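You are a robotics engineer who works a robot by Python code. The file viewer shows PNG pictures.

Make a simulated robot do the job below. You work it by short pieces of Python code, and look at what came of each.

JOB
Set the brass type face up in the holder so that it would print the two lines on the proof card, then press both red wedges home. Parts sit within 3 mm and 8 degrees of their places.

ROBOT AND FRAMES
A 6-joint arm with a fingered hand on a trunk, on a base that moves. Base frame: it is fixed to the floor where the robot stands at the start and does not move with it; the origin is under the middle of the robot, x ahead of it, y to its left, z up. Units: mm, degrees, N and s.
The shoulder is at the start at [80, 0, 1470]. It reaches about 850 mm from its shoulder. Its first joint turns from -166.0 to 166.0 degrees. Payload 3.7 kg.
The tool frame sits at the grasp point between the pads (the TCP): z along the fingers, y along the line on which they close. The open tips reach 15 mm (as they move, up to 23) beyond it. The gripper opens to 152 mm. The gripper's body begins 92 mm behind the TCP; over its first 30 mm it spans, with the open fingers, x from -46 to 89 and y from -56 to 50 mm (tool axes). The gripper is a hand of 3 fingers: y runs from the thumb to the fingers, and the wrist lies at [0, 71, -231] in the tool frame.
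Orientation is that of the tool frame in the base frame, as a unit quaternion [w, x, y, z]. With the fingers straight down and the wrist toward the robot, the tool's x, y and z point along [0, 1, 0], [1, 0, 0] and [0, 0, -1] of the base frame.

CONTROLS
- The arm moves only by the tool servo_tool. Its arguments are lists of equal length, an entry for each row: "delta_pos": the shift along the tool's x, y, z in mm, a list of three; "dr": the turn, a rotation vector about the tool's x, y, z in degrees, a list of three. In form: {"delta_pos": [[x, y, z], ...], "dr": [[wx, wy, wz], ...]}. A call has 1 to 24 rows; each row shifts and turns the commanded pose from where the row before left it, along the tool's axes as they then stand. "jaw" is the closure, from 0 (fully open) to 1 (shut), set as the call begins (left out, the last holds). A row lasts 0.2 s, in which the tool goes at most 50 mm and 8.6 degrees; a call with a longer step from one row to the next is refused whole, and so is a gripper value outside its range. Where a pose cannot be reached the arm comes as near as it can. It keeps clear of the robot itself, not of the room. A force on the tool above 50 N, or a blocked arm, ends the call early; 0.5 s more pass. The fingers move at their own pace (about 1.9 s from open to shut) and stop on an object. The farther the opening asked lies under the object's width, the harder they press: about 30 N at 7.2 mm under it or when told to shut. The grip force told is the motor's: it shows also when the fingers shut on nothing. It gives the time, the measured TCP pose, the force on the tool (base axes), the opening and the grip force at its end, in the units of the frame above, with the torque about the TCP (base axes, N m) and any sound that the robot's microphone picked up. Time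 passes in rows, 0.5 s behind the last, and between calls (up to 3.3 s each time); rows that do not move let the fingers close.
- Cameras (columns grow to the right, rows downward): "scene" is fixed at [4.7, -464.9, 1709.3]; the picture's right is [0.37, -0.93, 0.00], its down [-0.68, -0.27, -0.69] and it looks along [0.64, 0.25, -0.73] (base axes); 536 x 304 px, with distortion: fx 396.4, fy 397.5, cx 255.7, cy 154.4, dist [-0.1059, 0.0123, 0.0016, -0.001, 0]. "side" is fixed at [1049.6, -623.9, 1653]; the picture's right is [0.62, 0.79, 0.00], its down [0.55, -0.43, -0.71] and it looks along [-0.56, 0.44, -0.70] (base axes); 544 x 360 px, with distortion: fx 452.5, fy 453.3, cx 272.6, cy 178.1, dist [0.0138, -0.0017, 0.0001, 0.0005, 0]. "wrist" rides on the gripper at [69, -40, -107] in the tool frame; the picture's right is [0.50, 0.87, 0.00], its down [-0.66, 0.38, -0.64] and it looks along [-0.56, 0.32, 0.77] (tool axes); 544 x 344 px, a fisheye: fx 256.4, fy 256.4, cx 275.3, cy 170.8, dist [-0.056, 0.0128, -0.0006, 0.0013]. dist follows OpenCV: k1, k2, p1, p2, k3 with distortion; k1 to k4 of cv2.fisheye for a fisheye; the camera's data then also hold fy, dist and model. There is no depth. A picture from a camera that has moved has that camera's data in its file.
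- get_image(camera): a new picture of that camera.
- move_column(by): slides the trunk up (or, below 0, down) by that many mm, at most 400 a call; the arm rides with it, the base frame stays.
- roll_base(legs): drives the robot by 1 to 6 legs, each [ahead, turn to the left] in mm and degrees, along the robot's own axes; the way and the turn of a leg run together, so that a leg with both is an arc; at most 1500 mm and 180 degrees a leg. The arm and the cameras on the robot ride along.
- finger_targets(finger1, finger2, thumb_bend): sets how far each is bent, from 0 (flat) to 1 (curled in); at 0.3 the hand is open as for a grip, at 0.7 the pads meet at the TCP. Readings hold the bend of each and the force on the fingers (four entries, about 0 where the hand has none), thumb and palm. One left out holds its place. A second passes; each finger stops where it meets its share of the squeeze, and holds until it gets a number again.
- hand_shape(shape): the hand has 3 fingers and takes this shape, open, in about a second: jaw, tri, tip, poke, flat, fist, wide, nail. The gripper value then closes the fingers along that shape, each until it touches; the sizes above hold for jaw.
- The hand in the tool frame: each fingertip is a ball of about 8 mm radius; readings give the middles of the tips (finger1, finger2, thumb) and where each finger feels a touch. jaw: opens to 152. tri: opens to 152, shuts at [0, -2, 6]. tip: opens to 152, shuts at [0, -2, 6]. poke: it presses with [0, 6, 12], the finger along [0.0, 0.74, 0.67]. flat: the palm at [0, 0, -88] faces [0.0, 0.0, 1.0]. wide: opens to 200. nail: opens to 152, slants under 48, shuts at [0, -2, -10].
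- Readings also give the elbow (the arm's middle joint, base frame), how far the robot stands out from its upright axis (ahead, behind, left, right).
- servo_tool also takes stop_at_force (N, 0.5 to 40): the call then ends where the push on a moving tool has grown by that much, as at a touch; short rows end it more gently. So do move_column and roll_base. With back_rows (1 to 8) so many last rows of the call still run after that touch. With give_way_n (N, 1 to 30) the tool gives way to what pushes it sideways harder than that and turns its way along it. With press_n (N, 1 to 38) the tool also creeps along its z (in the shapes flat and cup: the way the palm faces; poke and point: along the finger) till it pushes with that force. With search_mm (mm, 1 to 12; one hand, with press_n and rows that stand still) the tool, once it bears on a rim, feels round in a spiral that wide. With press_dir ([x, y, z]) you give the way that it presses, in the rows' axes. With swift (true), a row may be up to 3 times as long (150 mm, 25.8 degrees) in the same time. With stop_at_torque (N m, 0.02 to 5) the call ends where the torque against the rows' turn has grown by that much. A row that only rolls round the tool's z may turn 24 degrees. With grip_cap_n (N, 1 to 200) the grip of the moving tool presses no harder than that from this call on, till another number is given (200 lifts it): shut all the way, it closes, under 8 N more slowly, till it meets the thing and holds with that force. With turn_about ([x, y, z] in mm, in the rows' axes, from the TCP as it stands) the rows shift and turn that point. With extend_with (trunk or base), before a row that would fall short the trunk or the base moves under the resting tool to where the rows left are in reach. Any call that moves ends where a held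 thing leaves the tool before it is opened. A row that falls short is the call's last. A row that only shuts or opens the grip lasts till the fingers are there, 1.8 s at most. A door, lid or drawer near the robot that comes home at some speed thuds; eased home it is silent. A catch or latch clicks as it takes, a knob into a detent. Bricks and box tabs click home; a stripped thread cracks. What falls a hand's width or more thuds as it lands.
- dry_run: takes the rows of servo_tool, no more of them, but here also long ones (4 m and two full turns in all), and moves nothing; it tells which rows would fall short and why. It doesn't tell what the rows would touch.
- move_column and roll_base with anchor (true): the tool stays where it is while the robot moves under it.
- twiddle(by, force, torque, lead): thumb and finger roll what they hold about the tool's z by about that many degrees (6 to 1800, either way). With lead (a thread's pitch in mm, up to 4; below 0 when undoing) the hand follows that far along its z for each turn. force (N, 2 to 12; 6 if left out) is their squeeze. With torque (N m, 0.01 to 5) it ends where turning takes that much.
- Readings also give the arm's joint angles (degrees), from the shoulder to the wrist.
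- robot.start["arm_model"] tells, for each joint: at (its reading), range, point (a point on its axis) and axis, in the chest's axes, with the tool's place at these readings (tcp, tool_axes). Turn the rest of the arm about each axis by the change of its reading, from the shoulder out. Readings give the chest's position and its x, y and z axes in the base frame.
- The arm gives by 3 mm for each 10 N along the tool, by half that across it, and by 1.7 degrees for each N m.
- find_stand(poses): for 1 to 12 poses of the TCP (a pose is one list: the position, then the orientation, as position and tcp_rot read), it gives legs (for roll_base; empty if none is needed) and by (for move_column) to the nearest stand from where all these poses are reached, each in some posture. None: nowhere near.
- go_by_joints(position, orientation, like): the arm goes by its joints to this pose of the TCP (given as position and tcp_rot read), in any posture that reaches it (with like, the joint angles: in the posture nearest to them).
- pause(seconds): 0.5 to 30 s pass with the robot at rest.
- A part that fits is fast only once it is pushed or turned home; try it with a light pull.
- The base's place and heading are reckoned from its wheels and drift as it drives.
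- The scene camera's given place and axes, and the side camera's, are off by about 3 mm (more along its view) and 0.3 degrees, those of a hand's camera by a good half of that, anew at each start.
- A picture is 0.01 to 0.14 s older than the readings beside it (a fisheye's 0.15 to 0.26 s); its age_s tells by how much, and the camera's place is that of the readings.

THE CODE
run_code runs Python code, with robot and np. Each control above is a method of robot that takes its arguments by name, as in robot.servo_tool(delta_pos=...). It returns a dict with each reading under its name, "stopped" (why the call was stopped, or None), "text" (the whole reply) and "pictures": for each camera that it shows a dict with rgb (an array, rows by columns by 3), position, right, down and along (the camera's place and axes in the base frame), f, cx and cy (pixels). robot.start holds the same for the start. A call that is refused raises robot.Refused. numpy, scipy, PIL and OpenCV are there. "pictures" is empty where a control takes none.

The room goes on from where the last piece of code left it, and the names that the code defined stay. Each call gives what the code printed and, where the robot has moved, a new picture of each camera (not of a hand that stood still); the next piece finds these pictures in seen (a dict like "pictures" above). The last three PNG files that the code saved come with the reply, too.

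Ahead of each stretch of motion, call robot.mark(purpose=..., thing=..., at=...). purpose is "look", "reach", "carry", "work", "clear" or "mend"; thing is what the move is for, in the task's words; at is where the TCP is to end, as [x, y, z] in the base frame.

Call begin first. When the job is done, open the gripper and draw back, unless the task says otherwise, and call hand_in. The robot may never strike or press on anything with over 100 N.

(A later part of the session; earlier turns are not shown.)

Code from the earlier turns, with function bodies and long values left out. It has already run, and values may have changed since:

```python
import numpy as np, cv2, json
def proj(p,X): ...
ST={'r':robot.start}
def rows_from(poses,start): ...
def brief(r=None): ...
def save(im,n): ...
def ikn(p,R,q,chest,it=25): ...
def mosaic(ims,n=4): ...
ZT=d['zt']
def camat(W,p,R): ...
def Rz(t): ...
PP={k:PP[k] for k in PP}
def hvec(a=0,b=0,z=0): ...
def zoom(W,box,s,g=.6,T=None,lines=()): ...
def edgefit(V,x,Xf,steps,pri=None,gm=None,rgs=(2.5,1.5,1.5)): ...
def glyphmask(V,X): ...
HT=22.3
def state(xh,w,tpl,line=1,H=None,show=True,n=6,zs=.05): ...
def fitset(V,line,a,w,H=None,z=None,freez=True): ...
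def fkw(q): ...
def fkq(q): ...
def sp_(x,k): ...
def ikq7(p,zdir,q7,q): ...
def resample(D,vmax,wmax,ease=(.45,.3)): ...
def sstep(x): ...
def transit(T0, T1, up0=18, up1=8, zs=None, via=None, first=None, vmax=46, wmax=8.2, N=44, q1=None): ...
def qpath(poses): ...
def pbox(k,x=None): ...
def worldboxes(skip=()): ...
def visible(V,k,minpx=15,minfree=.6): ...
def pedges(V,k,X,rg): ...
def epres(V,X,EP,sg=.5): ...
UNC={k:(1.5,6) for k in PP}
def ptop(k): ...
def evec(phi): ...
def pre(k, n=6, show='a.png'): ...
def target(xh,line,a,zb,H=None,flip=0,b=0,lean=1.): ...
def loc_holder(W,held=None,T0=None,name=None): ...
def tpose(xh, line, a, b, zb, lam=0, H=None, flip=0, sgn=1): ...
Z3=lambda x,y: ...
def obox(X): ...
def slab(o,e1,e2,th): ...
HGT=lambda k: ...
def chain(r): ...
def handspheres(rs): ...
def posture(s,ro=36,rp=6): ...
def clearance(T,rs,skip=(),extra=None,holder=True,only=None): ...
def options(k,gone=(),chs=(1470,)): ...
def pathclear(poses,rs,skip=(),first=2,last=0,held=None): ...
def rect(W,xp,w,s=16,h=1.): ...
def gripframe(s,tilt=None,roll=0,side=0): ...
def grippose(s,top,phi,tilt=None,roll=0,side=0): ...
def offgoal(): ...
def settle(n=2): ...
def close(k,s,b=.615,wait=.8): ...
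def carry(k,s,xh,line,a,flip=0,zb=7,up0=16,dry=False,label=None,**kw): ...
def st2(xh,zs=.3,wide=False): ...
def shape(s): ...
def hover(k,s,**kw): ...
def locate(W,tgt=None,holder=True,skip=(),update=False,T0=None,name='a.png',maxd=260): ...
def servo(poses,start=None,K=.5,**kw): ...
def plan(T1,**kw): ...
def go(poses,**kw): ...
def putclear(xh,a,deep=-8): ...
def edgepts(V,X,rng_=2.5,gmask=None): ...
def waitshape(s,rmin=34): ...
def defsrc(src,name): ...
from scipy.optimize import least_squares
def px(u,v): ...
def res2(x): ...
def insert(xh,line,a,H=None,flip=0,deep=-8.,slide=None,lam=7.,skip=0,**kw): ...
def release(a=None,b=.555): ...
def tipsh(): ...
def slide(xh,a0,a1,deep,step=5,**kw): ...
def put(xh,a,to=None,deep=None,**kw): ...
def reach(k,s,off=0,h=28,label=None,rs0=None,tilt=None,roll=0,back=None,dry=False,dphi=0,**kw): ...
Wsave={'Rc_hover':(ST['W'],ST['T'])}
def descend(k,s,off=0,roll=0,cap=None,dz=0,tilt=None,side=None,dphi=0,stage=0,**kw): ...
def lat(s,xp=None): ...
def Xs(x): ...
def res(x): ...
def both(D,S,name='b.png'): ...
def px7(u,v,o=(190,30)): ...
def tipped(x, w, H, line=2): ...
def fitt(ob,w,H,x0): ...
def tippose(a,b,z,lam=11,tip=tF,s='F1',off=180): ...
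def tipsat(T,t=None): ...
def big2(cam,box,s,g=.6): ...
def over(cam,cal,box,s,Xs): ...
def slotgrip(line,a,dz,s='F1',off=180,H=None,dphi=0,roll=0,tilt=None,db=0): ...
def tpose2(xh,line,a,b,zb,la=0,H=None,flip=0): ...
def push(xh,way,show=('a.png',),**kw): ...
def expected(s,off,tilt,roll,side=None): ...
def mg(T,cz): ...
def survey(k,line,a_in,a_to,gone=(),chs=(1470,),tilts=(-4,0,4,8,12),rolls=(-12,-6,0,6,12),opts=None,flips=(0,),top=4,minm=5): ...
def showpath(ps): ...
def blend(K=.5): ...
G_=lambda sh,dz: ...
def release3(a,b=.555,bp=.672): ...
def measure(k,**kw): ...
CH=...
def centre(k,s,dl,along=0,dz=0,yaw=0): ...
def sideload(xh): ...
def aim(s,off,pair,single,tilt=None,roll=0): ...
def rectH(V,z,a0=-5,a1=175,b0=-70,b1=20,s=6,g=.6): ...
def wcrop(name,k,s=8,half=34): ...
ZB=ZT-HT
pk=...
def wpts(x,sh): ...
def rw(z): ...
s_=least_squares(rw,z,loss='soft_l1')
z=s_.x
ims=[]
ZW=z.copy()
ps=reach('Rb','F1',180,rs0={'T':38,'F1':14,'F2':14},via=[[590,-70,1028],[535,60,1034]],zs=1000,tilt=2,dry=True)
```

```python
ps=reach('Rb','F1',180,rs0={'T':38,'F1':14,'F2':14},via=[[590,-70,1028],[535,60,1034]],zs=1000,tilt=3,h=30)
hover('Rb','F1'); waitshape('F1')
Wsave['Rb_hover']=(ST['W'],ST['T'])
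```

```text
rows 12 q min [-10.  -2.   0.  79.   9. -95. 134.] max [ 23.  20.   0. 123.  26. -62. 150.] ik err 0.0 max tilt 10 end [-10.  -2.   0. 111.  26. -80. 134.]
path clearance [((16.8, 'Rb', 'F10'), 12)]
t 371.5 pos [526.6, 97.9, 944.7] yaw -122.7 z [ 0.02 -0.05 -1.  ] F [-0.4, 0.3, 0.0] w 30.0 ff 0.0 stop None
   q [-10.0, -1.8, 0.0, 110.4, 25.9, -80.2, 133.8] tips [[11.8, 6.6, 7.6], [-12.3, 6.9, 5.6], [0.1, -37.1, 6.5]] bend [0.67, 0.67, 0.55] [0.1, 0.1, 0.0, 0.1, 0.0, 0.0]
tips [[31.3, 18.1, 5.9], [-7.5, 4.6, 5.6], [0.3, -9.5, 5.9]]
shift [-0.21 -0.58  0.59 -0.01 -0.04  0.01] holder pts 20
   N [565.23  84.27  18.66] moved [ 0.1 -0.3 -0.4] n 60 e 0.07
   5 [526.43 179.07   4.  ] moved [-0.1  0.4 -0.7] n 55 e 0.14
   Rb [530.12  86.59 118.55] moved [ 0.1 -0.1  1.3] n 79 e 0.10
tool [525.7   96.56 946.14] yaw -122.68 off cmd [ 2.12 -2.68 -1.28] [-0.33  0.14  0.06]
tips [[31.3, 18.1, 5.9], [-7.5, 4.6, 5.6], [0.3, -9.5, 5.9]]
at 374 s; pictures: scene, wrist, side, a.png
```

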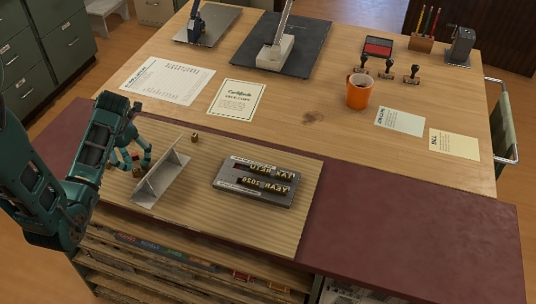

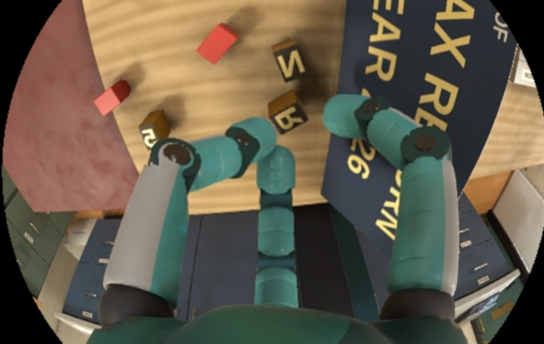

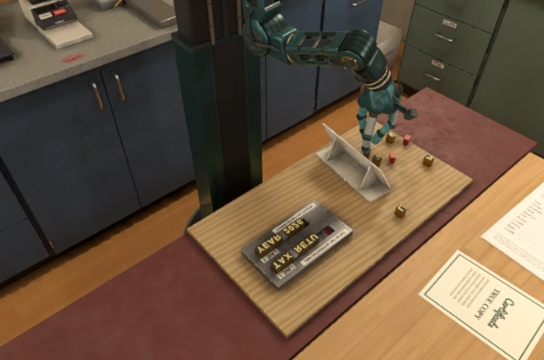

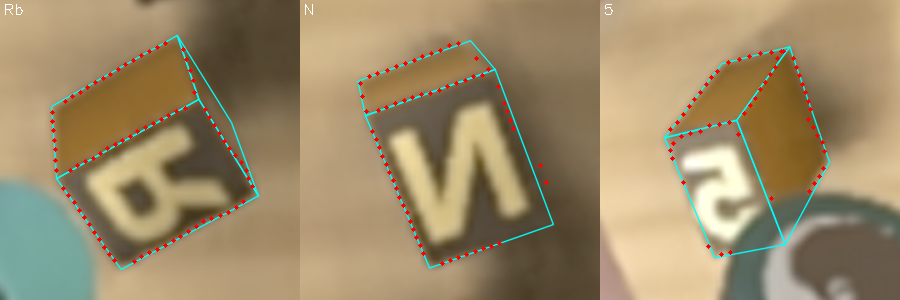

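```python
kw=aim('F1',180,1.5,.8,3,0)
r=descend('Rb','F1',180,cap=16,**kw); brief()
pre('Rb'); offgoal(); L=lat('F1'); Wsave['Rb_down']=(ST['W'],ST['T'])
```

```text
t 375.2 pos [523.5, 97.7, 918.3] yaw -121.1 z [ 0.02 -0.05 -1.  ] F [-0.4, 0.7, 0.3] w 26.6 ff 0.0 stop None
   q [-10.1, -2.7, 0.0, 105.4, 27.0, -75.5, 129.9] tips [[31.3, 18.1, 5.9], [-7.5, 4.6, 5.6], [0.3, -9.5, 5.9]] bend [0.55, 0.7, 0.7] [0.1, 0.1, 0.0, 0.0, 0.1, 0.0]
shift [ 0.22 -0.38  1.13 -0.11 -0.03 -0.1 ] holder pts 1
   Rb [530.55  86.31 119.28] moved [ 0.4 -0.3  0.7] n 76 e 0.15
tool [522.3   97.88 918.56] yaw -121.02 off cmd [ 0.22 -0.38  1.13] [-0.11 -0.03 -0.1 ]
in tool [ 13.27   5.84   3.68 152.55   1.58  -2.68] e 0.08 74
hand off its goal: toward single 0.44, across -0.01, up 1.13
tips in the piece frame (along, across, up) [[-21.7, 2.6, -1.0], [18.9, 8.5, -2.9], [18.4, -7.6, -3.2]] single across 2.57 pair across 0.43
at 375 s; pictures: scene, wrist, side, a.png
```

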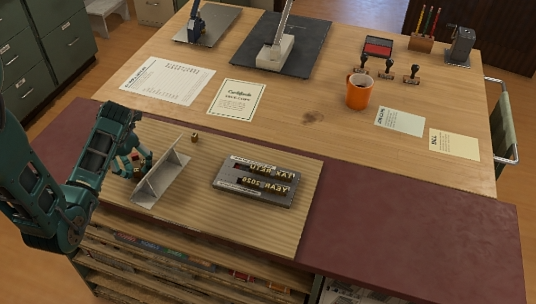

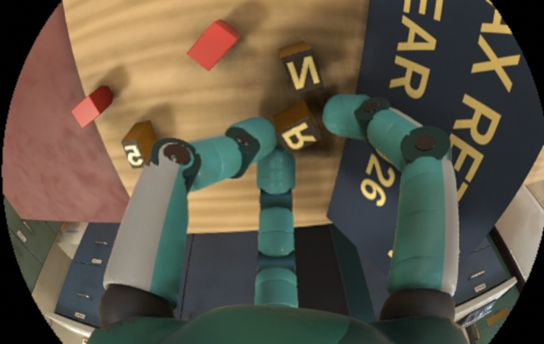

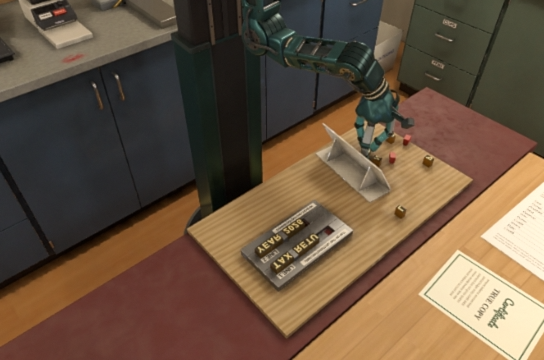

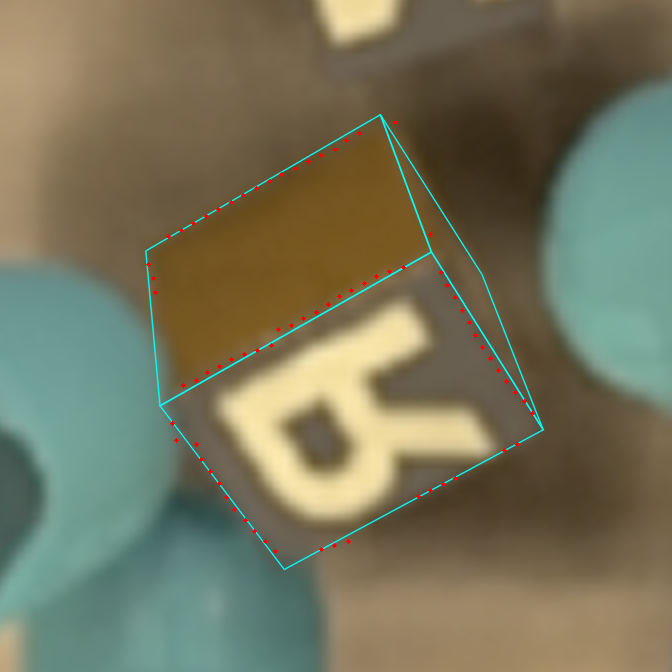

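```python
L=centre('Rb','F1',0,along=0,dz=-1.6,yaw=3)
ok=abs(L[1:,1].mean()-1.5)<1.0 and abs(L[0,1]-.9)<1.3 and L[0,2]<-1.8
print(ok)
if ok:
    xh=close('Rb','F1',.63,wait=.5); lat('F1',xh)
    _=carry('Rb','F1',xh,1,136,0,zb=8,zs=1002,via=[[560,90,1035],[735,20,1030],[735,-110,990]],dry=True)
    putclear(xh,136,-7); putclear(xh,123.5,-7)
```

```text
shift [-0.23 -0.3   0.05 -0.07 -0.01  0.01] holder pts 0
   Rb [530.13  86.66 118.89] moved [0.  0.1 0.3] n 47 e 0.13
tool [521.45  97.13 917.01] yaw -118.01 off cmd [-0.23 -0.3   0.05] [-0.07 -0.01  0.01]
in tool [ 13.78   5.9    2.17 149.29   1.64  -2.72] e 0.10 71
hand off its goal: toward single 0.15, across 0.35, up 0.05
tips in the piece frame (along, across, up) [[-21.5, 1.5, -2.5], [18.7, 9.8, -4.5], [19.2, -6.4, -4.8]] single across 1.55 pair across 1.70
True
forces [4.5, 2.4, 0.0, 0.1, 3.8, 0.0] tips [[24.5, 14.3, 7.9], [-8.6, 4.5, 5.8], [0.4, -8.2, 7.0]] touch [[18.1, 11.4, 7.8], [-1.1, 4.0, 5.7], [4.2, -3.5, 7.4]]
in hand [ 11.98   5.08   2.17 151.02   1.02  -2.43] g 0.04 e 0.08 61
tips in the piece frame (along, across, up) [[-15.7, 2.0, -5.0], [18.1, 9.4, -4.5], [16.3, -6.0, -5.6]] single across 1.97 pair across 1.70
rows 22 q min [ -10.   -3.    0.   28.  -41. -115. -133.] max [ 15.  55.   0. 117.  44. -68. 127.] ik err 0.0 max tilt 45 end [  15.   25.    0.   72.  -29.  -68. -133.]
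path clearance [((12.2, 'U', 'T0'), 22)]
held piece clearance 13
not moved
clear at 136 shut [(4.8, 'U', 'T0'), (15.6, 'Tb', 'T0')] open [(4.8, 'U', 'T0'), (11.6, '6', 'F10')]
clear at 123.5 shut [(-2.3, 'U', 'T0'), (6.7, 'Tb', 'T0')] open [(-2.3, 'U', 'T0'), (3.4, '6', 'F10')]
at 378 s; pictures: scene, wrist, side, a.png
```

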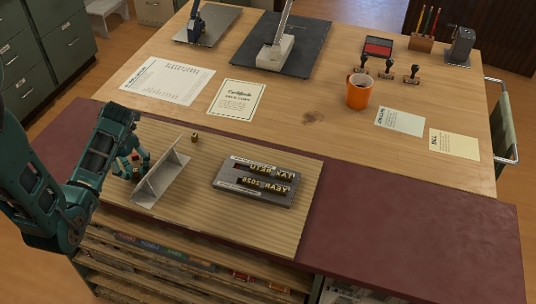

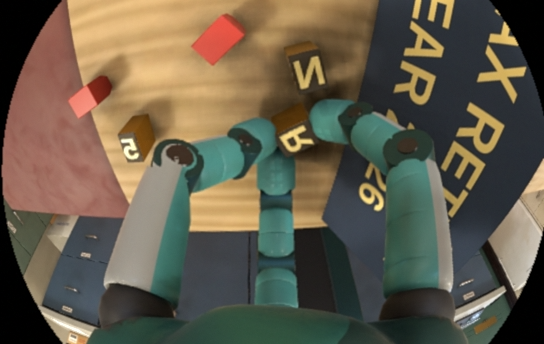

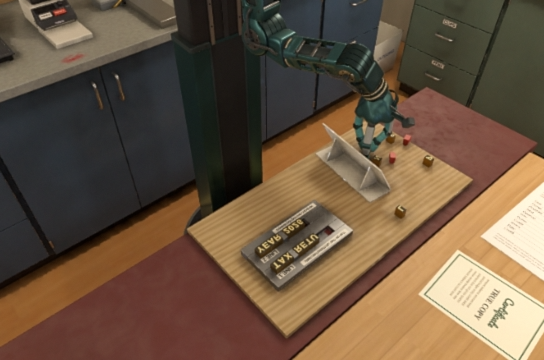

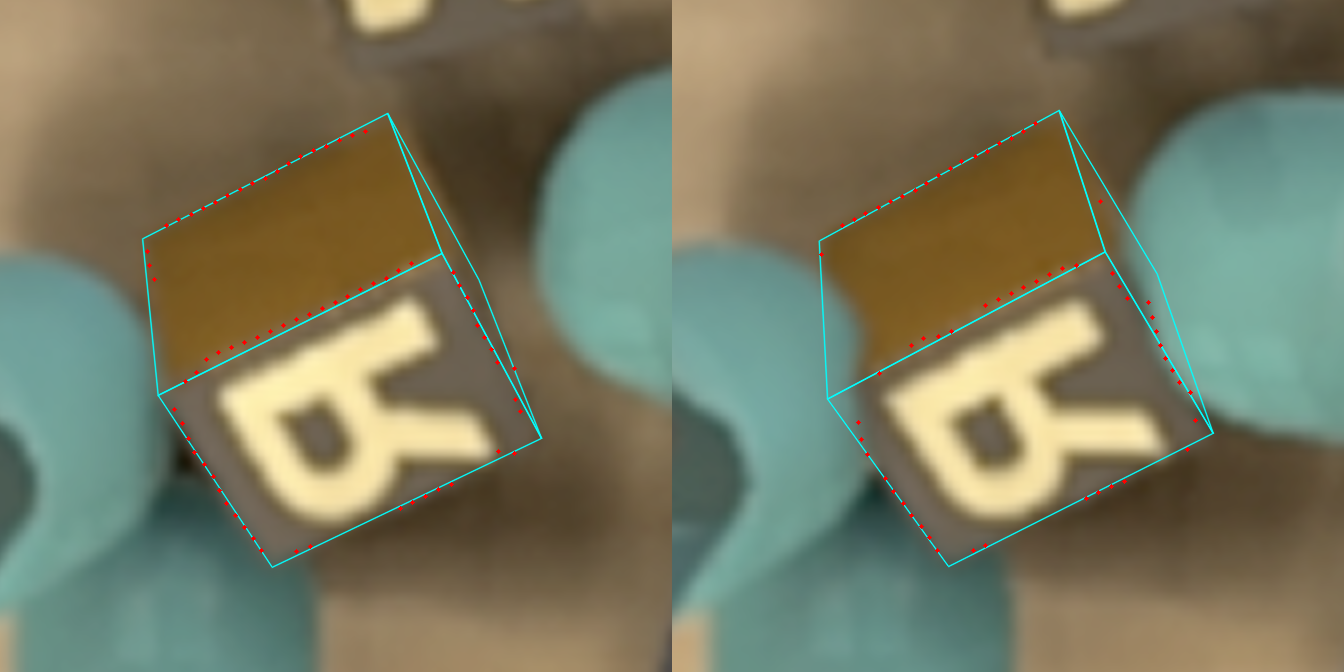

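```python
for via,zs in [([[640,105,985],[745,40,985],[745,-70,985]],975),([[660,110,980],[755,20,980],[735,-90,980]],970),([[690,110,985],[760,-50,985]],975)]:
    print(via)
    _=carry('Rb','F1',xh,1,136,0,zb=8,zs=zs,via=via,dry=True)
    T1=tpose(xh,1,136,.6,8,2.5,HT,0); ps=plan(T1,up0=16,up1=14,zs=zs,via=via); dp,dr=rows_from(ps,blend(.5)); print(robot.dry_run(delta_pos=dp,dr=dr)['text'][:300]); print(np.linalg.norm(dr,axis=1).max().round(1))
```

```text
[[640, 105, 985], [745, 40, 985], [745, -70, 985]]
rows 22 q min [ -10.   -3.    0.   27.  -41. -116. -133.] max [ 15.  54.   0. 109.  41. -68. 127.] ik err 0.0 max tilt 32 end [  15.   25.    0.   72.  -29.  -68. -133.]
path clearance [((12.2, 'U', 'T0'), 22)]
held piece clearance 13
not moved
rows 22 q min [ -10.   -3.    0.   27.  -41. -116. -133.] max [ 15.  54.   0. 109.  41. -68. 127.] ik err 0.0 max tilt 32 end [  15.   25.    0.   72.  -29.  -68. -133.]
every row is in reach
fingertips at the last pose, as now bent (base frame): [[636.0, -175.0, 932.0], [669.0, -165.0, 934.0], [669.0, -180.0, 933.0]]
14.0
[[660, 110, 980], [755, 20, 980], [735, -90, 980]]
rows 22 q min [ -10.   -3.    0.   27.  -41. -115. -133.] max [ 15.  54.   0. 109.  40. -68. 127.] ik err 0.0 max tilt 30 end [  15.   25.    0.   72.  -29.  -68. -133.]
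path clearance [((12.2, 'U', 'T0'), 22)]
held piece clearance 13
not moved
rows 22 q min [ -10.   -3.    0.   27.  -41. -115. -133.] max [ 15.  54.   0. 109.  40. -68. 127.] ik err 0.0 max tilt 30 end [  15.   25.    0.   72.  -29.  -68. -133.]
would fall short: row 12 (row 12: joint 5 at its end (1 is at the shoulder); short by 5.0 mm and 11.0 degrees; another posture of the arm reaches the last pose; with extend_with the robot looks for a place from which the rows are in reach)
fingertips at the last pose, as now bent (base frame): [[636
13.8
[[690, 110, 985], [760, -50, 985]]
rows 23 q min [ -10.   -3.    0.   27.  -41. -116. -133.] max [ 15.  54.   0. 109.  41. -68. 127.] ik err 0.0 max tilt 33 end [  15.   25.    0.   72.  -29.  -68. -133.]
path clearance [((12.2, 'U', 'T0'), 23)]
held piece clearance 26
not moved
rows 23 q min [ -10.   -3.    0.   27.  -41. -116. -133.] max [ 15.  54.   0. 109.  41. -68. 127.] ik err 0.0 max tilt 33 end [  15.   25.    0.   72.  -29.  -68. -133.]
would fall short: row 14 (row 14: joint 5 at its end (1 is at the shoulder); short by 8.0 mm and 15.0 degrees; another posture of the arm reaches the last pose; with extend_with the robot looks for a place from which the rows are in reach)
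fingertips at the last pose, as now bent (base frame): [[637
13.5
at 378 s; pictures: scene, wrist, side
```

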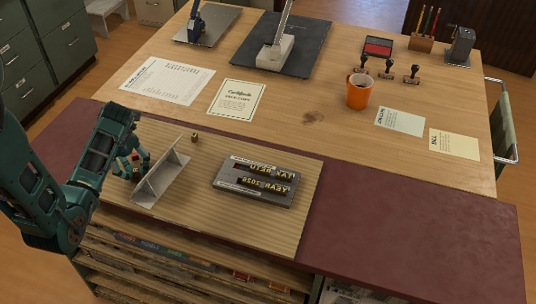

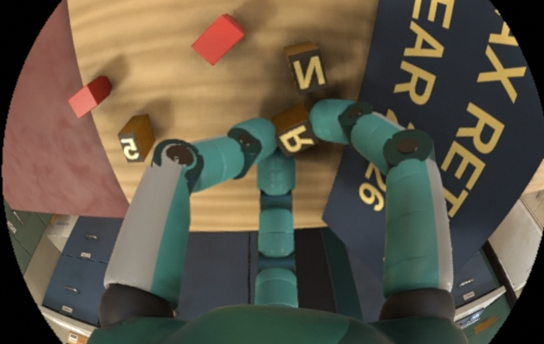

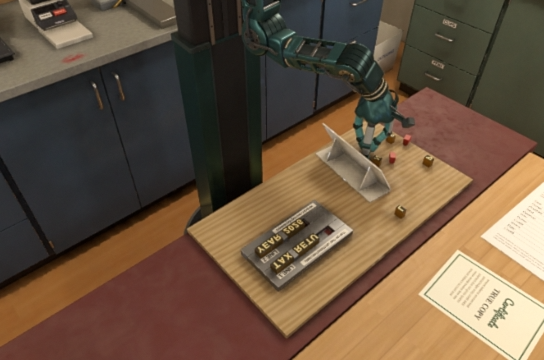

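```python
via=[[640,105,985],[745,40,985],[745,-70,985]]
T1=tpose(xh,1,136,.6,8,2.5,HT,0)
for ln in (0,12):
    ps=plan(T1,up0=16,up1=14,zs=975,via=via,lean=ln); q=ST['r']['joint angles']
    for p,R in ps:
        q=ikn(p,R,q,CH)[0]; print(p.round(0),R[:,2].round(2),np.round(q))
```

```text
rows 22 q min [ -10.   -3.    0.   27.  -41. -116. -133.] max [ 15.  54.   0. 109.  41. -68. 127.] ik err 0.0 max tilt 32 end [  15.   25.    0.   72.  -29.  -68. -133.]
[521.  98. 922.] [ 0.03 -0.05 -1.  ] [-10.  -3.   0. 106.  29. -78. 127.]
[524.  99. 949.] [ 0.03 -0.05 -1.  ] [ -9.  -0.   0. 109.  32. -87. 123.]
[542.  99. 969.] [ 0.03 -0.05 -1.  ] [ -7.   6.   0. 106.  36. -99. 113.]
[565.  99. 978.] [ 0.03 -0.04 -1.  ] [  -6.   13.    0.   99.   39. -107.  102.]
[594.  97. 983.] [ 0.12 -0.   -0.99] [  -5.   17.    0.   94.   41. -111.   87.]
[624.  93. 984.] [ 0.25  0.05 -0.97] [  -3.   18.    0.   92.   40. -112.   71.]
[650.  87. 984.] [ 0.37  0.09 -0.93] [  -2.   20.    0.   89.   36. -112.   55.]
[674.  78. 985.] [ 0.45  0.1  -0.89] [  -2.   22.    0.   86.   29. -112.   39.]
[693.  67. 985.] [ 0.51  0.09 -0.86] [  -3.   24.    0.   83.   20. -113.   25.]
[708.  56. 985.] [ 0.53  0.06 -0.85] [  -4.   26.    0.   79.    9. -113.   12.]
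[719.  44. 985.] [ 0.51  0.   -0.86] [  -6.   30.    0.   74.   -2. -113.    1.]
[726.  35. 985.] [ 0.37 -0.01 -0.93] [  -6.   38.    0.   59.   -8. -116.   -7.]
[731.  26. 985.] [ 0.19 -0.01 -0.98] [  -5.   54.    0.   27.  -11. -109.  -13.]
[738.   7. 985.] [ 0.19 -0.01 -0.98] [  -5.   54.    0.   27.  -20. -106.  -27.]
[740. -14. 985.] [ 0.16 -0.01 -0.99] [  -4.   54.    0.   27.  -28. -102.  -40.]
[738. -36. 985.] [ 0.1  -0.02 -0.99] [ -3.  53.   0.  27. -34. -98. -55.]
[732. -61. 984.] [ 0.02 -0.02 -1.  ] [ -1.  52.   0.  30. -39. -94. -70.]
[717. -93. 984.] [ 0.   -0.01 -1.  ] [  2.  42.   0.  50. -41. -92. -91.]
[ 698. -125.  981.] [ 0.   -0.01 -1.  ] [   6.   34.    0.   65.  -39.  -86. -109.]
[ 678. -154.  975.] [-0.   -0.01 -1.  ] [  11.   28.    0.   74.  -32.  -78. -126.]
[ 665. -173.  949.] [-0.   -0.01 -1.  ] [  15.   25.    0.   74.  -28.  -70. -133.]
[ 665. -173.  941.] [-0.   -0.01 -1.  ] [  15.   25.    0.   72.  -29.  -68. -133.]
[ 665. -173.  941.] [-0.   -0.01 -1.  ] [  15.   25.    0.   72.  -29.  -68. -133.]
[ 665. -173.  941.] [-0.   -0.01 -1.  ] [  15.   25.    0.   72.  -29.  -68. -133.]
rows 22 q min [ -10.   -3.    0.   30.  -41. -113. -133.] max [ 15.  53.   0. 109.  40. -68. 127.] ik err 0.0 max tilt 33 end [  15.   25.    0.   72.  -29.  -68. -133.]
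[521.  98. 922.] [ 0.03 -0.05 -1.  ] [-10.  -3.   0. 106.  29. -78. 127.]
[524.  99. 949.] [ 0.03 -0.05 -1.  ] [ -9.  -0.   0. 109.  31. -87. 123.]
[541.  99. 969.] [ 0.03 -0.05 -1.  ] [ -7.   6.   0. 107.  36. -99. 113.]
[566.  99. 978.] [ 0.04 -0.04 -1.  ] [  -6.   12.    0.  100.   39. -107.  102.]
[594.  97. 983.] [ 0.13 -0.01 -0.99] [  -5.   16.    0.   95.   40. -110.   88.]
[623.  93. 984.] [ 0.26  0.04 -0.96] [  -3.   18.    0.   92.   39. -111.   72.]
[649.  87. 984.] [ 0.38  0.07 -0.92] [  -3.   19.    0.   90.   35. -112.   56.]
[672.  79. 985.] [ 0.46  0.08 -0.88] [  -3.   21.    0.   87.   28. -112.   40.]
[691.  68. 985.] [ 0.52  0.07 -0.85] [  -3.   23.    0.   84.   20. -112.   26.]
[707.  57. 985.] [ 0.54  0.05 -0.84] [  -4.   25.    0.   81.    9. -112.   13.]
[719.  44. 985.] [ 0.53  0.01 -0.85] [  -6.   29.    0.   76.   -2. -113.    1.]
[729.  30. 985.] [ 0.48 -0.04 -0.88] [  -7.   33.    0.   68.  -12. -113.  -10.]
[733.  22. 985.] [ 0.28 -0.02 -0.96] [  -6.   46.    0.   45.  -14. -113.  -17.]
[738.   6. 985.] [ 0.2  -0.02 -0.98] [  -5.   53.    0.   30.  -20. -107.  -27.]
[740. -15. 985.] [ 0.18 -0.02 -0.98] [  -4.   52.    0.   30.  -28. -103.  -41.]
[738. -39. 985.] [ 0.13 -0.03 -0.99] [  -3.   49.    0.   36.  -35. -100.  -57.]
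[730. -66. 984.] [ 0.09 -0.03 -1.  ] [ -1.  44.   0.  45. -40. -96. -73.]
[716. -94. 984.] [ 0.04 -0.02 -1.  ] [  2.  39.   0.  55. -41. -92. -91.]
[ 698. -125.  981.] [ 0.01 -0.01 -1.  ] [   6.   34.    0.   65.  -38.  -85. -109.]
[ 678. -155.  975.] [-0.   -0.01 -1.  ] [  11.   28.    0.   74.  -32.  -78. -126.]
[ 665. -173.  949.] [-0.   -0.01 -1.  ] [  15.   25.    0.   74.  -28.  -70. -133.]
[ 665. -173.  941.] [-0.   -0.01 -1.  ] [  15.   25.    0.   72.  -29.  -68. -133.]
[ 665. -173.  941.] [-0.   -0.01 -1.  ] [  15.   25.    0.   72.  -29.  -68. -133.]
[ 665. -173.  941.] [-0.   -0.01 -1.  ] [  15.   25.    0.   72.  -29.  -68. -133.]
at 378 s; pictures: none, as the robot has not moved
```

```python
for ln,via in ((28,[[640,105,985],[745,40,985],[745,-70,985]]),(36,[[640,105,985],[745,40,985],[740,-70,985]])):
    ps=plan(T1,up0=16,up1=14,zs=975,via=via,lean=ln); showpath(ps[:21]); dp,dr=rows_from(ps,blend(.5)); print(robot.dry_run(delta_pos=dp,dr=dr)['text'][:200],np.linalg.norm(dr,axis=1).max().round(1)); pathclear(ps,posture('F1',29),first=3,skip=('Rb',))
```

```text
rows 22 q min [ -10.   -3.    0.   59.  -41. -111. -133.] max [ 15.  37.   0. 109.  40. -68. 127.] ik err 0.0 max tilt 34 end [  15.   25.    0.   72.  -29.  -68. -133.]
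[521.  98. 922.] [ 0.03 -0.05 -1.  ] [-10.  -3.   0. 106.  29. -78. 127.]
[524.  99. 948.] [ 0.03 -0.05 -1.  ] [ -9.  -0.   0. 109.  31. -87. 123.]
[540.  99. 968.] [ 0.03 -0.05 -1.  ] [ -7.   6.   0. 107.  36. -98. 114.]
[565.  99. 978.] [ 0.06 -0.03 -1.  ] [  -6.   11.    0.  102.   39. -105.  102.]
[592.  97. 982.] [ 0.14 -0.01 -0.99] [  -5.   15.    0.   97.   40. -109.   88.]
[620.  94. 984.] [ 0.27  0.02 -0.96] [  -4.   17.    0.   94.   38. -110.   73.]
[645.  88. 984.] [ 0.38  0.05 -0.92] [  -3.   18.    0.   92.   34. -111.   58.]
[668.  81. 985.] [ 0.47  0.06 -0.88] [  -3.   20.    0.   89.   28. -111.   43.]
[687.  71. 985.] [ 0.53  0.06 -0.84] [  -4.   21.    0.   87.   20. -111.   29.]
[703.  60. 985.] [ 0.56  0.05 -0.83] [  -5.   24.    0.   83.   11. -111.   16.]
[717.  47. 985.] [ 0.56  0.03 -0.83] [  -5.   26.    0.   79.    1. -111.    4.]
[728.  32. 985.] [ 0.53  0.   -0.85] [  -6.   30.    0.   74.   -9. -111.   -9.]
[736.  14. 985.] [ 0.47 -0.01 -0.88] [  -6.   34.    0.   67.  -18. -110.  -21.]
[740.  -5. 985.] [ 0.41 -0.02 -0.91] [  -5.   36.    0.   62.  -26. -107.  -35.]
[740. -26. 985.] [ 0.36 -0.03 -0.93] [  -4.   37.    0.   60.  -33. -103.  -48.]
[736. -48. 985.] [ 0.28 -0.04 -0.96] [ -3.  37.   0.  59. -38. -99. -62.]
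[727. -71. 984.] [ 0.19 -0.04 -0.98] [ -1.  37.   0.  59. -41. -95. -77.]
[715. -97. 983.] [ 0.09 -0.03 -1.  ] [  2.  36.   0.  61. -41. -90. -93.]
[ 697. -127.  981.] [ 0.01 -0.01 -1.  ] [   7.   33.    0.   66.  -38.  -85. -110.]
[ 677. -156.  975.] [-0.   -0.01 -1.  ] [  12.   28.    0.   74.  -32.  -77. -127.]
[ 665. -173.  949.] [-0.   -0.01 -1.  ] [  15.   25.    0.   74.  -28.  -70. -133.]
every row is in reach
fingertips at the last pose, as now bent (base frame): [[637.0, -175.0, 932.0], [669.0, -165.0, 934.0], [669.0, -180.0, 933.0]] 13.5
path clearance [((12.2, 'U', 'T0'), 22)]
rows 22 q min [ -10.   -3.    0.   65.  -42. -110. -133.] max [ 15.  34.   0. 109.  40. -68. 127.] ik err 0.0 max tilt 37 end [  15.   25.    0.   72.  -29.  -68. -133.]
[521.  98. 922.] [ 0.03 -0.05 -1.  ] [-10.  -3.   0. 106.  29. -78. 127.]
[524.  99. 948.] [ 0.03 -0.05 -1.  ] [ -9.  -0.   0. 109.  31. -87. 123.]
[540.  99. 969.] [ 0.03 -0.05 -1.  ] [ -7.   6.   0. 107.  36. -98. 113.]
[566.  99. 979.] [ 0.08 -0.03 -1.  ] [  -6.   11.    0.  102.   39. -105.  101.]
[595.  97. 983.] [ 0.18 -0.   -0.98] [  -5.   14.    0.   98.   40. -108.   87.]
[622.  94. 984.] [ 0.31  0.03 -0.95] [  -4.   16.    0.   95.   38. -109.   72.]
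[647.  88. 984.] [ 0.42  0.05 -0.91] [  -3.   17.    0.   93.   34. -109.   56.]
[669.  80. 985.] [ 0.51  0.06 -0.86] [  -4.   18.    0.   91.   27. -109.   42.]
[688.  70. 985.] [ 0.56  0.05 -0.82] [  -4.   20.    0.   88.   19. -110.   28.]
[704.  59. 985.] [ 0.59  0.04 -0.81] [  -5.   22.    0.   85.   10. -110.   15.]
[717.  46. 985.] [ 0.6   0.03 -0.8 ] [  -6.   24.    0.   81.   -0. -109.    2.]
[728.  31. 985.] [ 0.59  0.01 -0.81] [  -6.   26.    0.   78.  -10. -108.  -10.]
[734.  14. 985.] [ 0.57 -0.   -0.82] [  -6.   28.    0.   75.  -19. -106.  -22.]
[738.  -5. 985.] [ 0.53 -0.02 -0.85] [  -6.   29.    0.   72.  -28. -103.  -35.]
[737. -25. 985.] [ 0.46 -0.04 -0.89] [  -5.   30.    0.   70.  -35. -100.  -48.]
[733. -47. 985.] [ 0.37 -0.05 -0.93] [ -4.  31.   0.  68. -40. -97. -62.]
[725. -71. 984.] [ 0.25 -0.05 -0.97] [ -1.  33.   0.  66. -42. -94. -77.]
[713. -96. 983.] [ 0.12 -0.03 -0.99] [  2.  34.   0.  65. -42. -90. -93.]
[ 696. -126.  981.] [ 0.01 -0.01 -1.  ] [   6.   33.    0.   67.  -38.  -85. -110.]
[ 677. -155.  975.] [-0.   -0.01 -1.  ] [  11.   28.    0.   75.  -32.  -78. -127.]
[ 665. -173.  949.] [-0.   -0.01 -1.  ] [  15.   25.    0.   74.  -28.  -70. -133.]
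every row is in reach
fingertips at the last pose, as now bent (base frame): [[636.0, -175.0, 932.0], [669.0, -165.0, 934.0], [669.0, -180.0, 933.0]] 13.6
path clearance [((12.2, 'U', 'T0'), 22)]
at 378 s; pictures: scene, wrist, side
```

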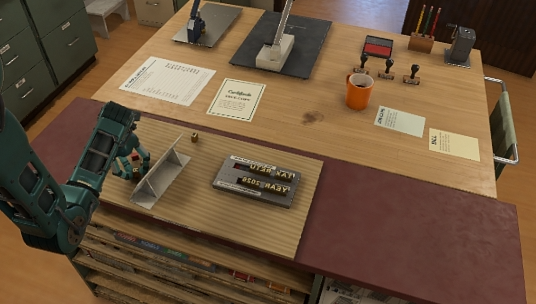

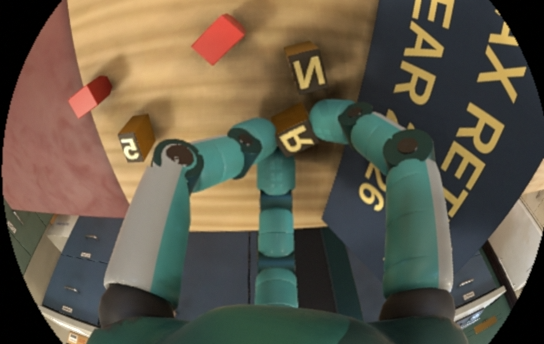

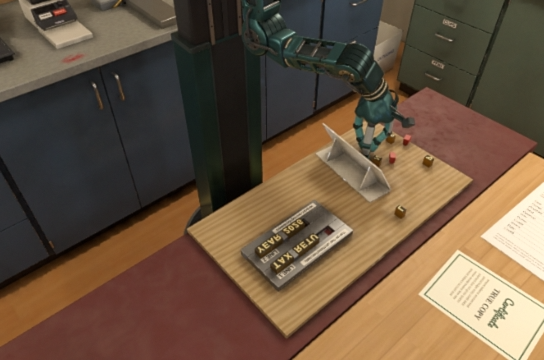

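```python
xh=carry('Rb','F1',xh,1,136,0,zb=8,zs=975,via=[[640,105,985],[745,40,985],[745,-70,985]],lean=28)
```

```text
rows 22 q min [ -10.   -3.    0.   59.  -41. -111. -133.] max [ 15.  37.   0. 109.  40. -68. 127.] ik err 0.0 max tilt 34 end [  15.   25.    0.   72.  -29.  -68. -133.]
path clearance [((12.2, 'U', 'T0'), 22)]
held piece clearance 13
forces [4.2, 2.4, 0.0, 0.0, 3.5, 0.0] tips [[24.5, 14.3, 7.9], [-8.1, 4.0, 5.5], [0.4, -8.2, 7.0]] None
loc 195 med px 0.22 shift [ 1.06  0.97 -1.26  0.2  -0.02 -0.07]
tool [ 663.51 -173.15  937.61] yaw 121.65 off cmd [-1.03 -0.21 -3.85] [ 0.31  0.15 -0.07]
in hand [ 12.38   5.2    2.05 150.37  -0.47  -4.  ] e 0.14 far foot [136.57   9.19   4.84] near foot [136.84 -10.48   3.81]
top a,b,z [135.78  -1.82  26.58] bottom [136.7   -0.65   4.33] heading -0.8 lean a -2.4 b -3.0
at 383 s; pictures: scene, wrist, side, a.png
```

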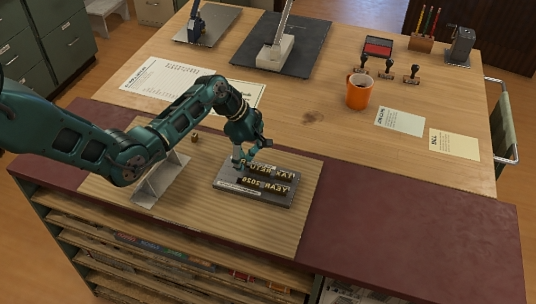

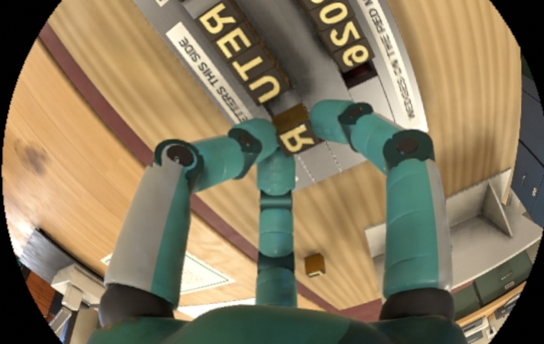

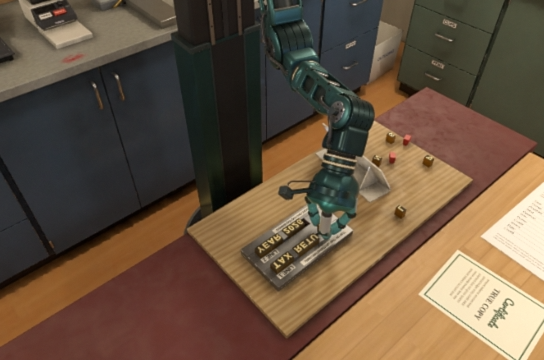

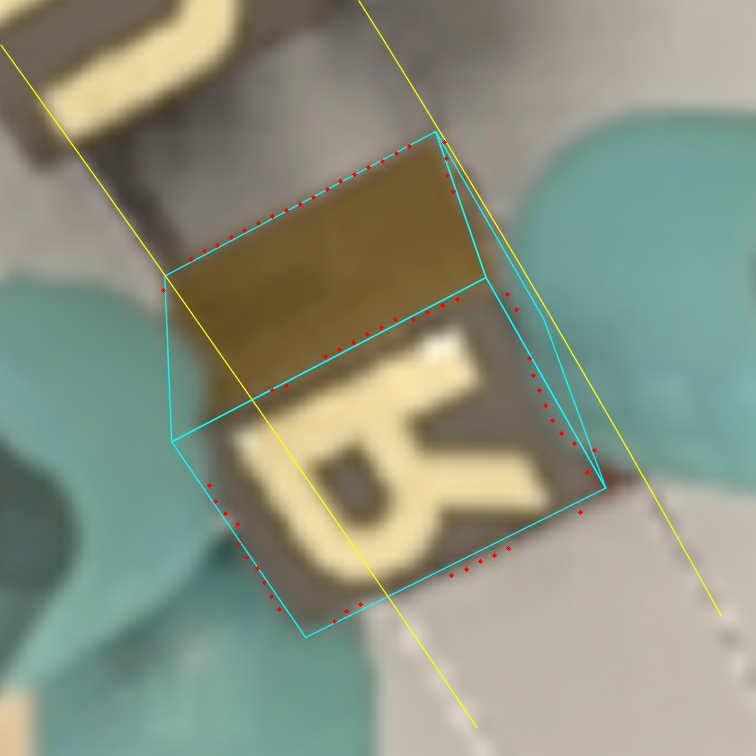

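```python
xh0=xh.copy(); xh=put(xh0,136,deep=-6.8); print(sideload(xh))
```

```text
deep -6.8
F [-1.2, -0.5, -0.8] [4.7, 2.1, 0.0, 0.1, 3.2, 0.1] None
loc 207 med px 0.28 shift [ 1.15  0.27 -0.29  0.21  0.05  0.02]
tool [ 665.95 -171.98  926.35] yaw 122.62 off cmd [0.78 0.63 0.58] [0.04 0.25 0.23]
in hand [ 12.12   5.42   2.6  150.8    0.01  -3.63] e 0.15 far foot [136.73  10.41  -6.78] near foot [136.5   -9.29  -6.66]
top a,b,z [136.83   0.69  15.58] bottom [136.62   0.56  -6.72] heading 0.7 lean a 0.5 b 0.3
tips [[138.2, -14.8, 11.1], [145.5, 18.7, 11.2], [130.7, 17.3, 10.4]]
foot [136.6   0.6  -6.7] side force -0.5
(np.float64(0.33322021529858925), np.float64(-0.5066038161437433))
at 386 s; pictures: scene, wrist, side, a.png
```

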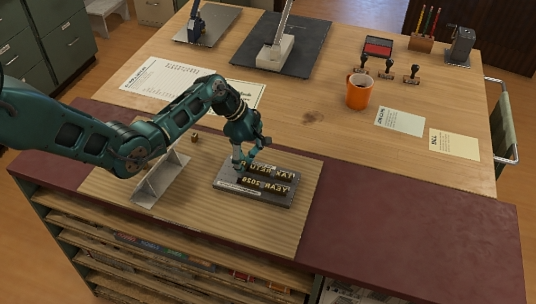

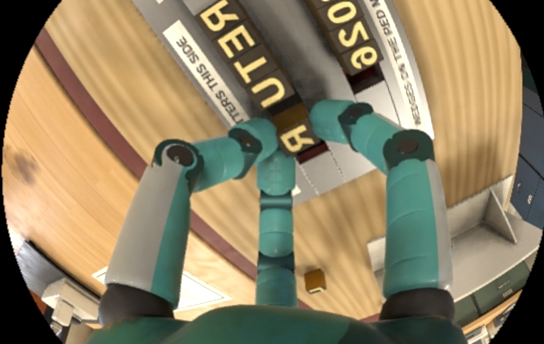

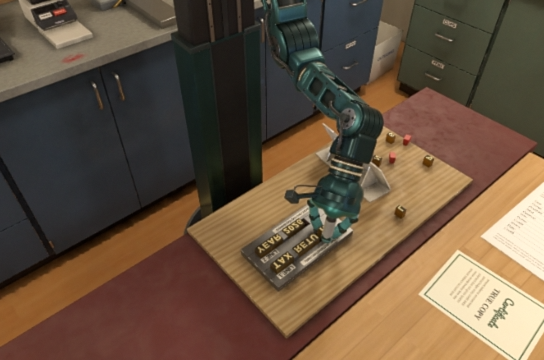

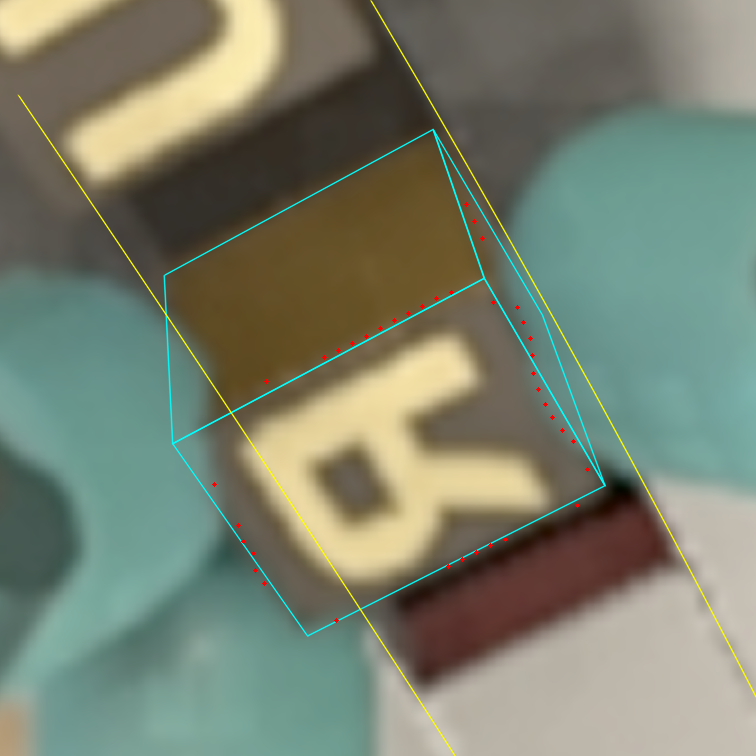

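```python
xh=push(xh0,[(134,-.2,-6.6,2),(131,-.2,-6.4,4),(128,-.2,-6.4,4),(125.3,-.2,-6.4,4),(123.6,-.2,-6.6,2.5),(122.8,-.2,-6.8,.5)])
V=camat(ST['W'],*ST['T']); save(rectH(V,12,a0=60,a1=175,b0=-22,b1=18,s=9),'c.png')
```

```text
pushed F [0.7, 2.1, 0.3] [4.2, 2.5, 0.0, 0.1, 2.7, 0.0] None
loc 202 med px 0.24 shift [ 0.5   1.36 -0.37  0.28 -0.03  0.2 ]
tool [ 666.6  -185.05  924.98] yaw 122.72 off cmd [ 0.81  0.53 -0.78] [0.03 0.04 0.33]
in hand [ 12.05   5.23   2.18 151.96  -2.15  -0.86] e 0.11 far foot [123.68   9.33  -8.3 ] near foot [123.06 -10.32  -7.06]
top a,b,z [123.6    0.9   14.58] bottom [123.37  -0.5   -7.68] heading 1.8 lean a 0.6 b 3.6
tips [[125.0, -14.7, 9.7], [132.7, 18.3, 8.2], [117.3, 18.1, 10.4]]
at 388 s; pictures: scene, wrist, side, a.png, b.png, c.png
```

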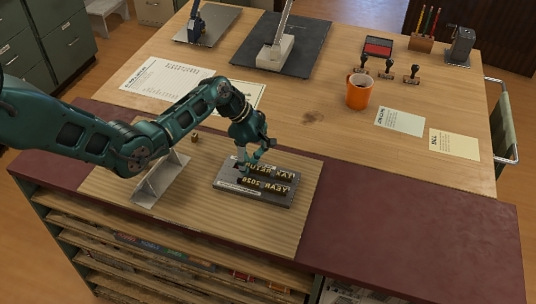

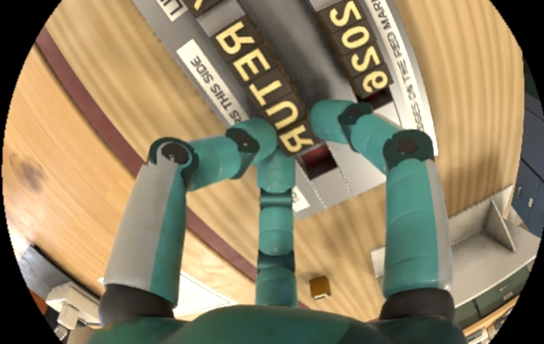

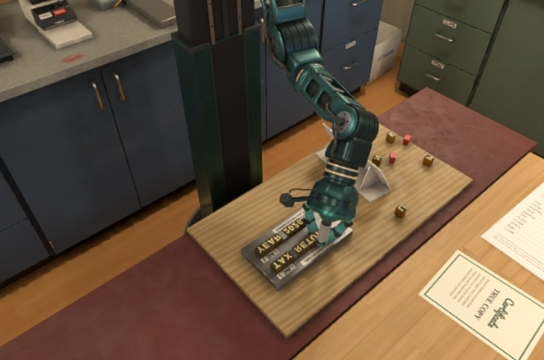

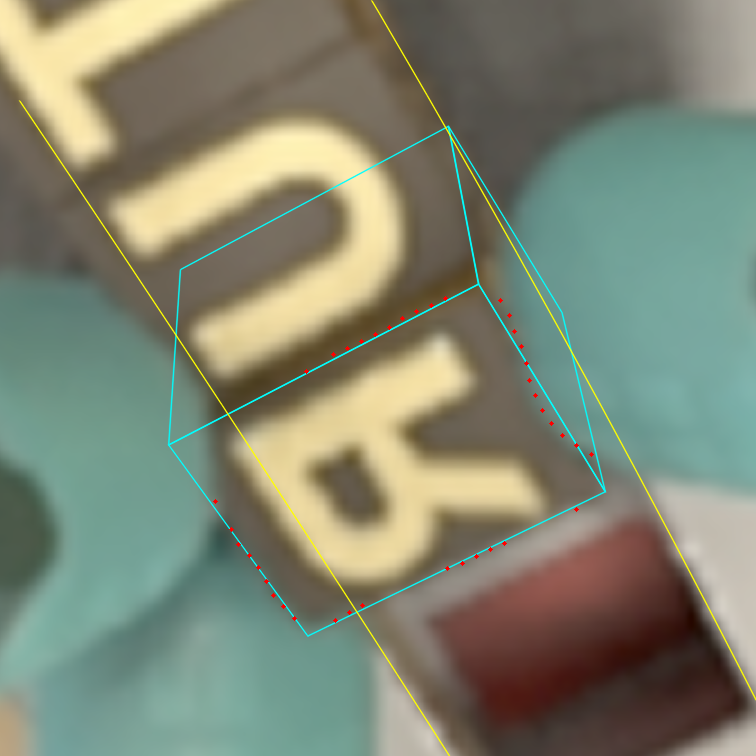

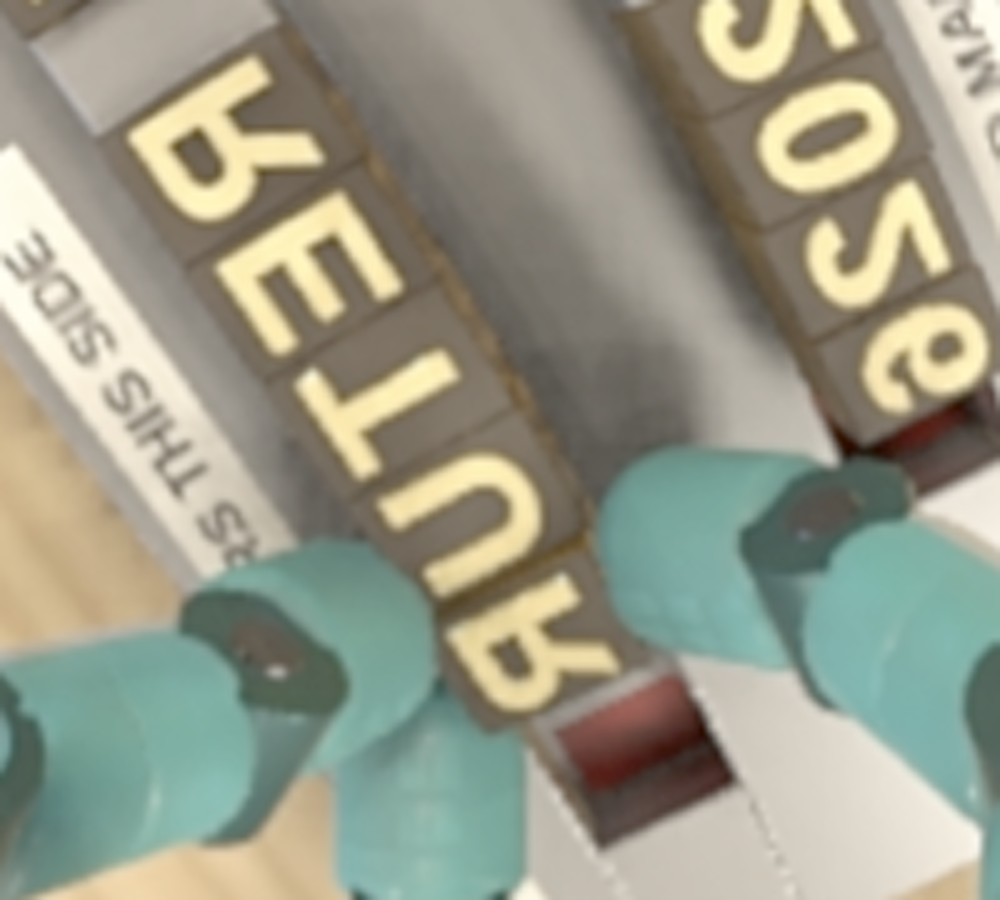

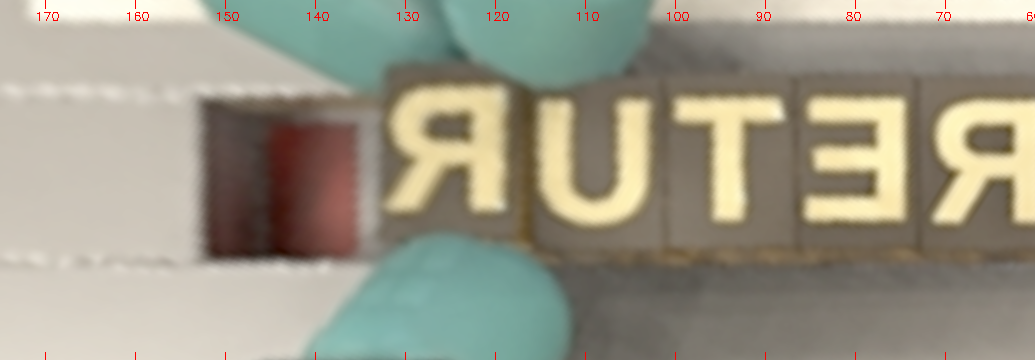

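```python
release3(123.4,b=.57)
W,T=Wsave['Rb_down']; V=camat(W,*T)
x,inf=edgefit(V,PP['N'],lambda x:pbox('N',x),[.1,.1,.5],gm=glyphmask(V,pbox('N'))); print(x,PP['N'])
def face(V,x,z,s=20,L=26,Wd=22):
    uu,vv=np.meshgrid(np.arange(Wd/2,-Wd/2,-1/s)-.5/s,np.arange(L/2,-L/2,-1/s)-.5/s)
    X=np.stack([vv,uu,0*uu],-1)@Rz(x[2]).T+[x[0],x[1],z]; uv=proj(V,X.reshape(-1,3)).reshape(*uu.shape,2).astype(np.float32)
    return cv2.remap((255*(V['rgb']/255.)**.7).astype(np.uint8),uv[...,0],uv[...,1],cv2.INTER_CUBIC)
im=face(V,x,ZT); W2_,T2_=Wsave['Rb_hover']; V2=camat(W2_,*T2_); im2=face(V2,PP['N'],ZT); im3=face(V2,[530.12,86.59,118.55],ZT)
save(np.hstack([im,im[::-1,::-1],im2,im3]),'a.png')
survey('N',1,150,138.5,tilts=(-8,-4,0,4,8),rolls=(-12,-6,0,6,12),top=3,flips=(0,180),opts=[('F1',180),('F1',0),('F2',0),('F2',180),('T',0),('T',180)])
```

```text
released [0.1, 0.0, 0.1, 0.0, 0.0, 0.0] [[30.0, 17.2, 6.4], [-12.5, 6.9, 5.5], [0.1, -14.1, 5.0]] [0.2, 0.1, 0.3]
[564.98  84.63  16.71] [np.float64(565.0984907053166), np.float64(84.5574508672435), np.float64(19.095747568109424)]
N F1 180 flip 0 tilt -8 roll 0 (1470, (33, -116), (39, -132)) (2.4, 'w2', 'F20')
N F1 180 flip 0 tilt -4 roll 0 (1470, (30, -118), (38, -133)) (1.3, 'w2', 'F20')
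N F1 180 flip 0 tilt -8 roll 6 (1470, (33, -118), (36, -135)) (3.9, 'w2', 'F20')
N F2 180 flip 0 tilt -8 roll 0 (1470, (25, 106), (24, 85)) (2.4, 'w2', 'T0')
N F2 180 flip 0 tilt -4 roll 0 (1470, (23, 108), (23, 89)) (1.3, 'w2', 'T0')
N F2 180 flip 0 tilt -8 roll 6 (1470, (24, 104), (22, 85)) (3.9, 'w2', 'T0')
N F2 180 flip 180 tilt 4 roll 6 (1470, (17, 111), (14, -76)) (0.3, 'w2', 'T0')
N F2 180 flip 180 tilt 4 roll 12 (1470, (17, 109), (14, -73)) (1.5, 'w2', 'T0')
N F2 180 flip 180 tilt 4 roll 0 (1470, (18, 113), (13, -80)) (-1.3, 'w2', 'T0')
N T 0 flip 0 tilt 4 roll -12 (1470, (5, 166), (25, 146)) (-7.2, 'card', 'F12')
N T 0 flip 0 tilt 8 roll -12 (1470, (7, 164), (28, 143)) (-9.0, 'card', 'F12')
at 389 s; pictures: scene, wrist, side, a.png
```

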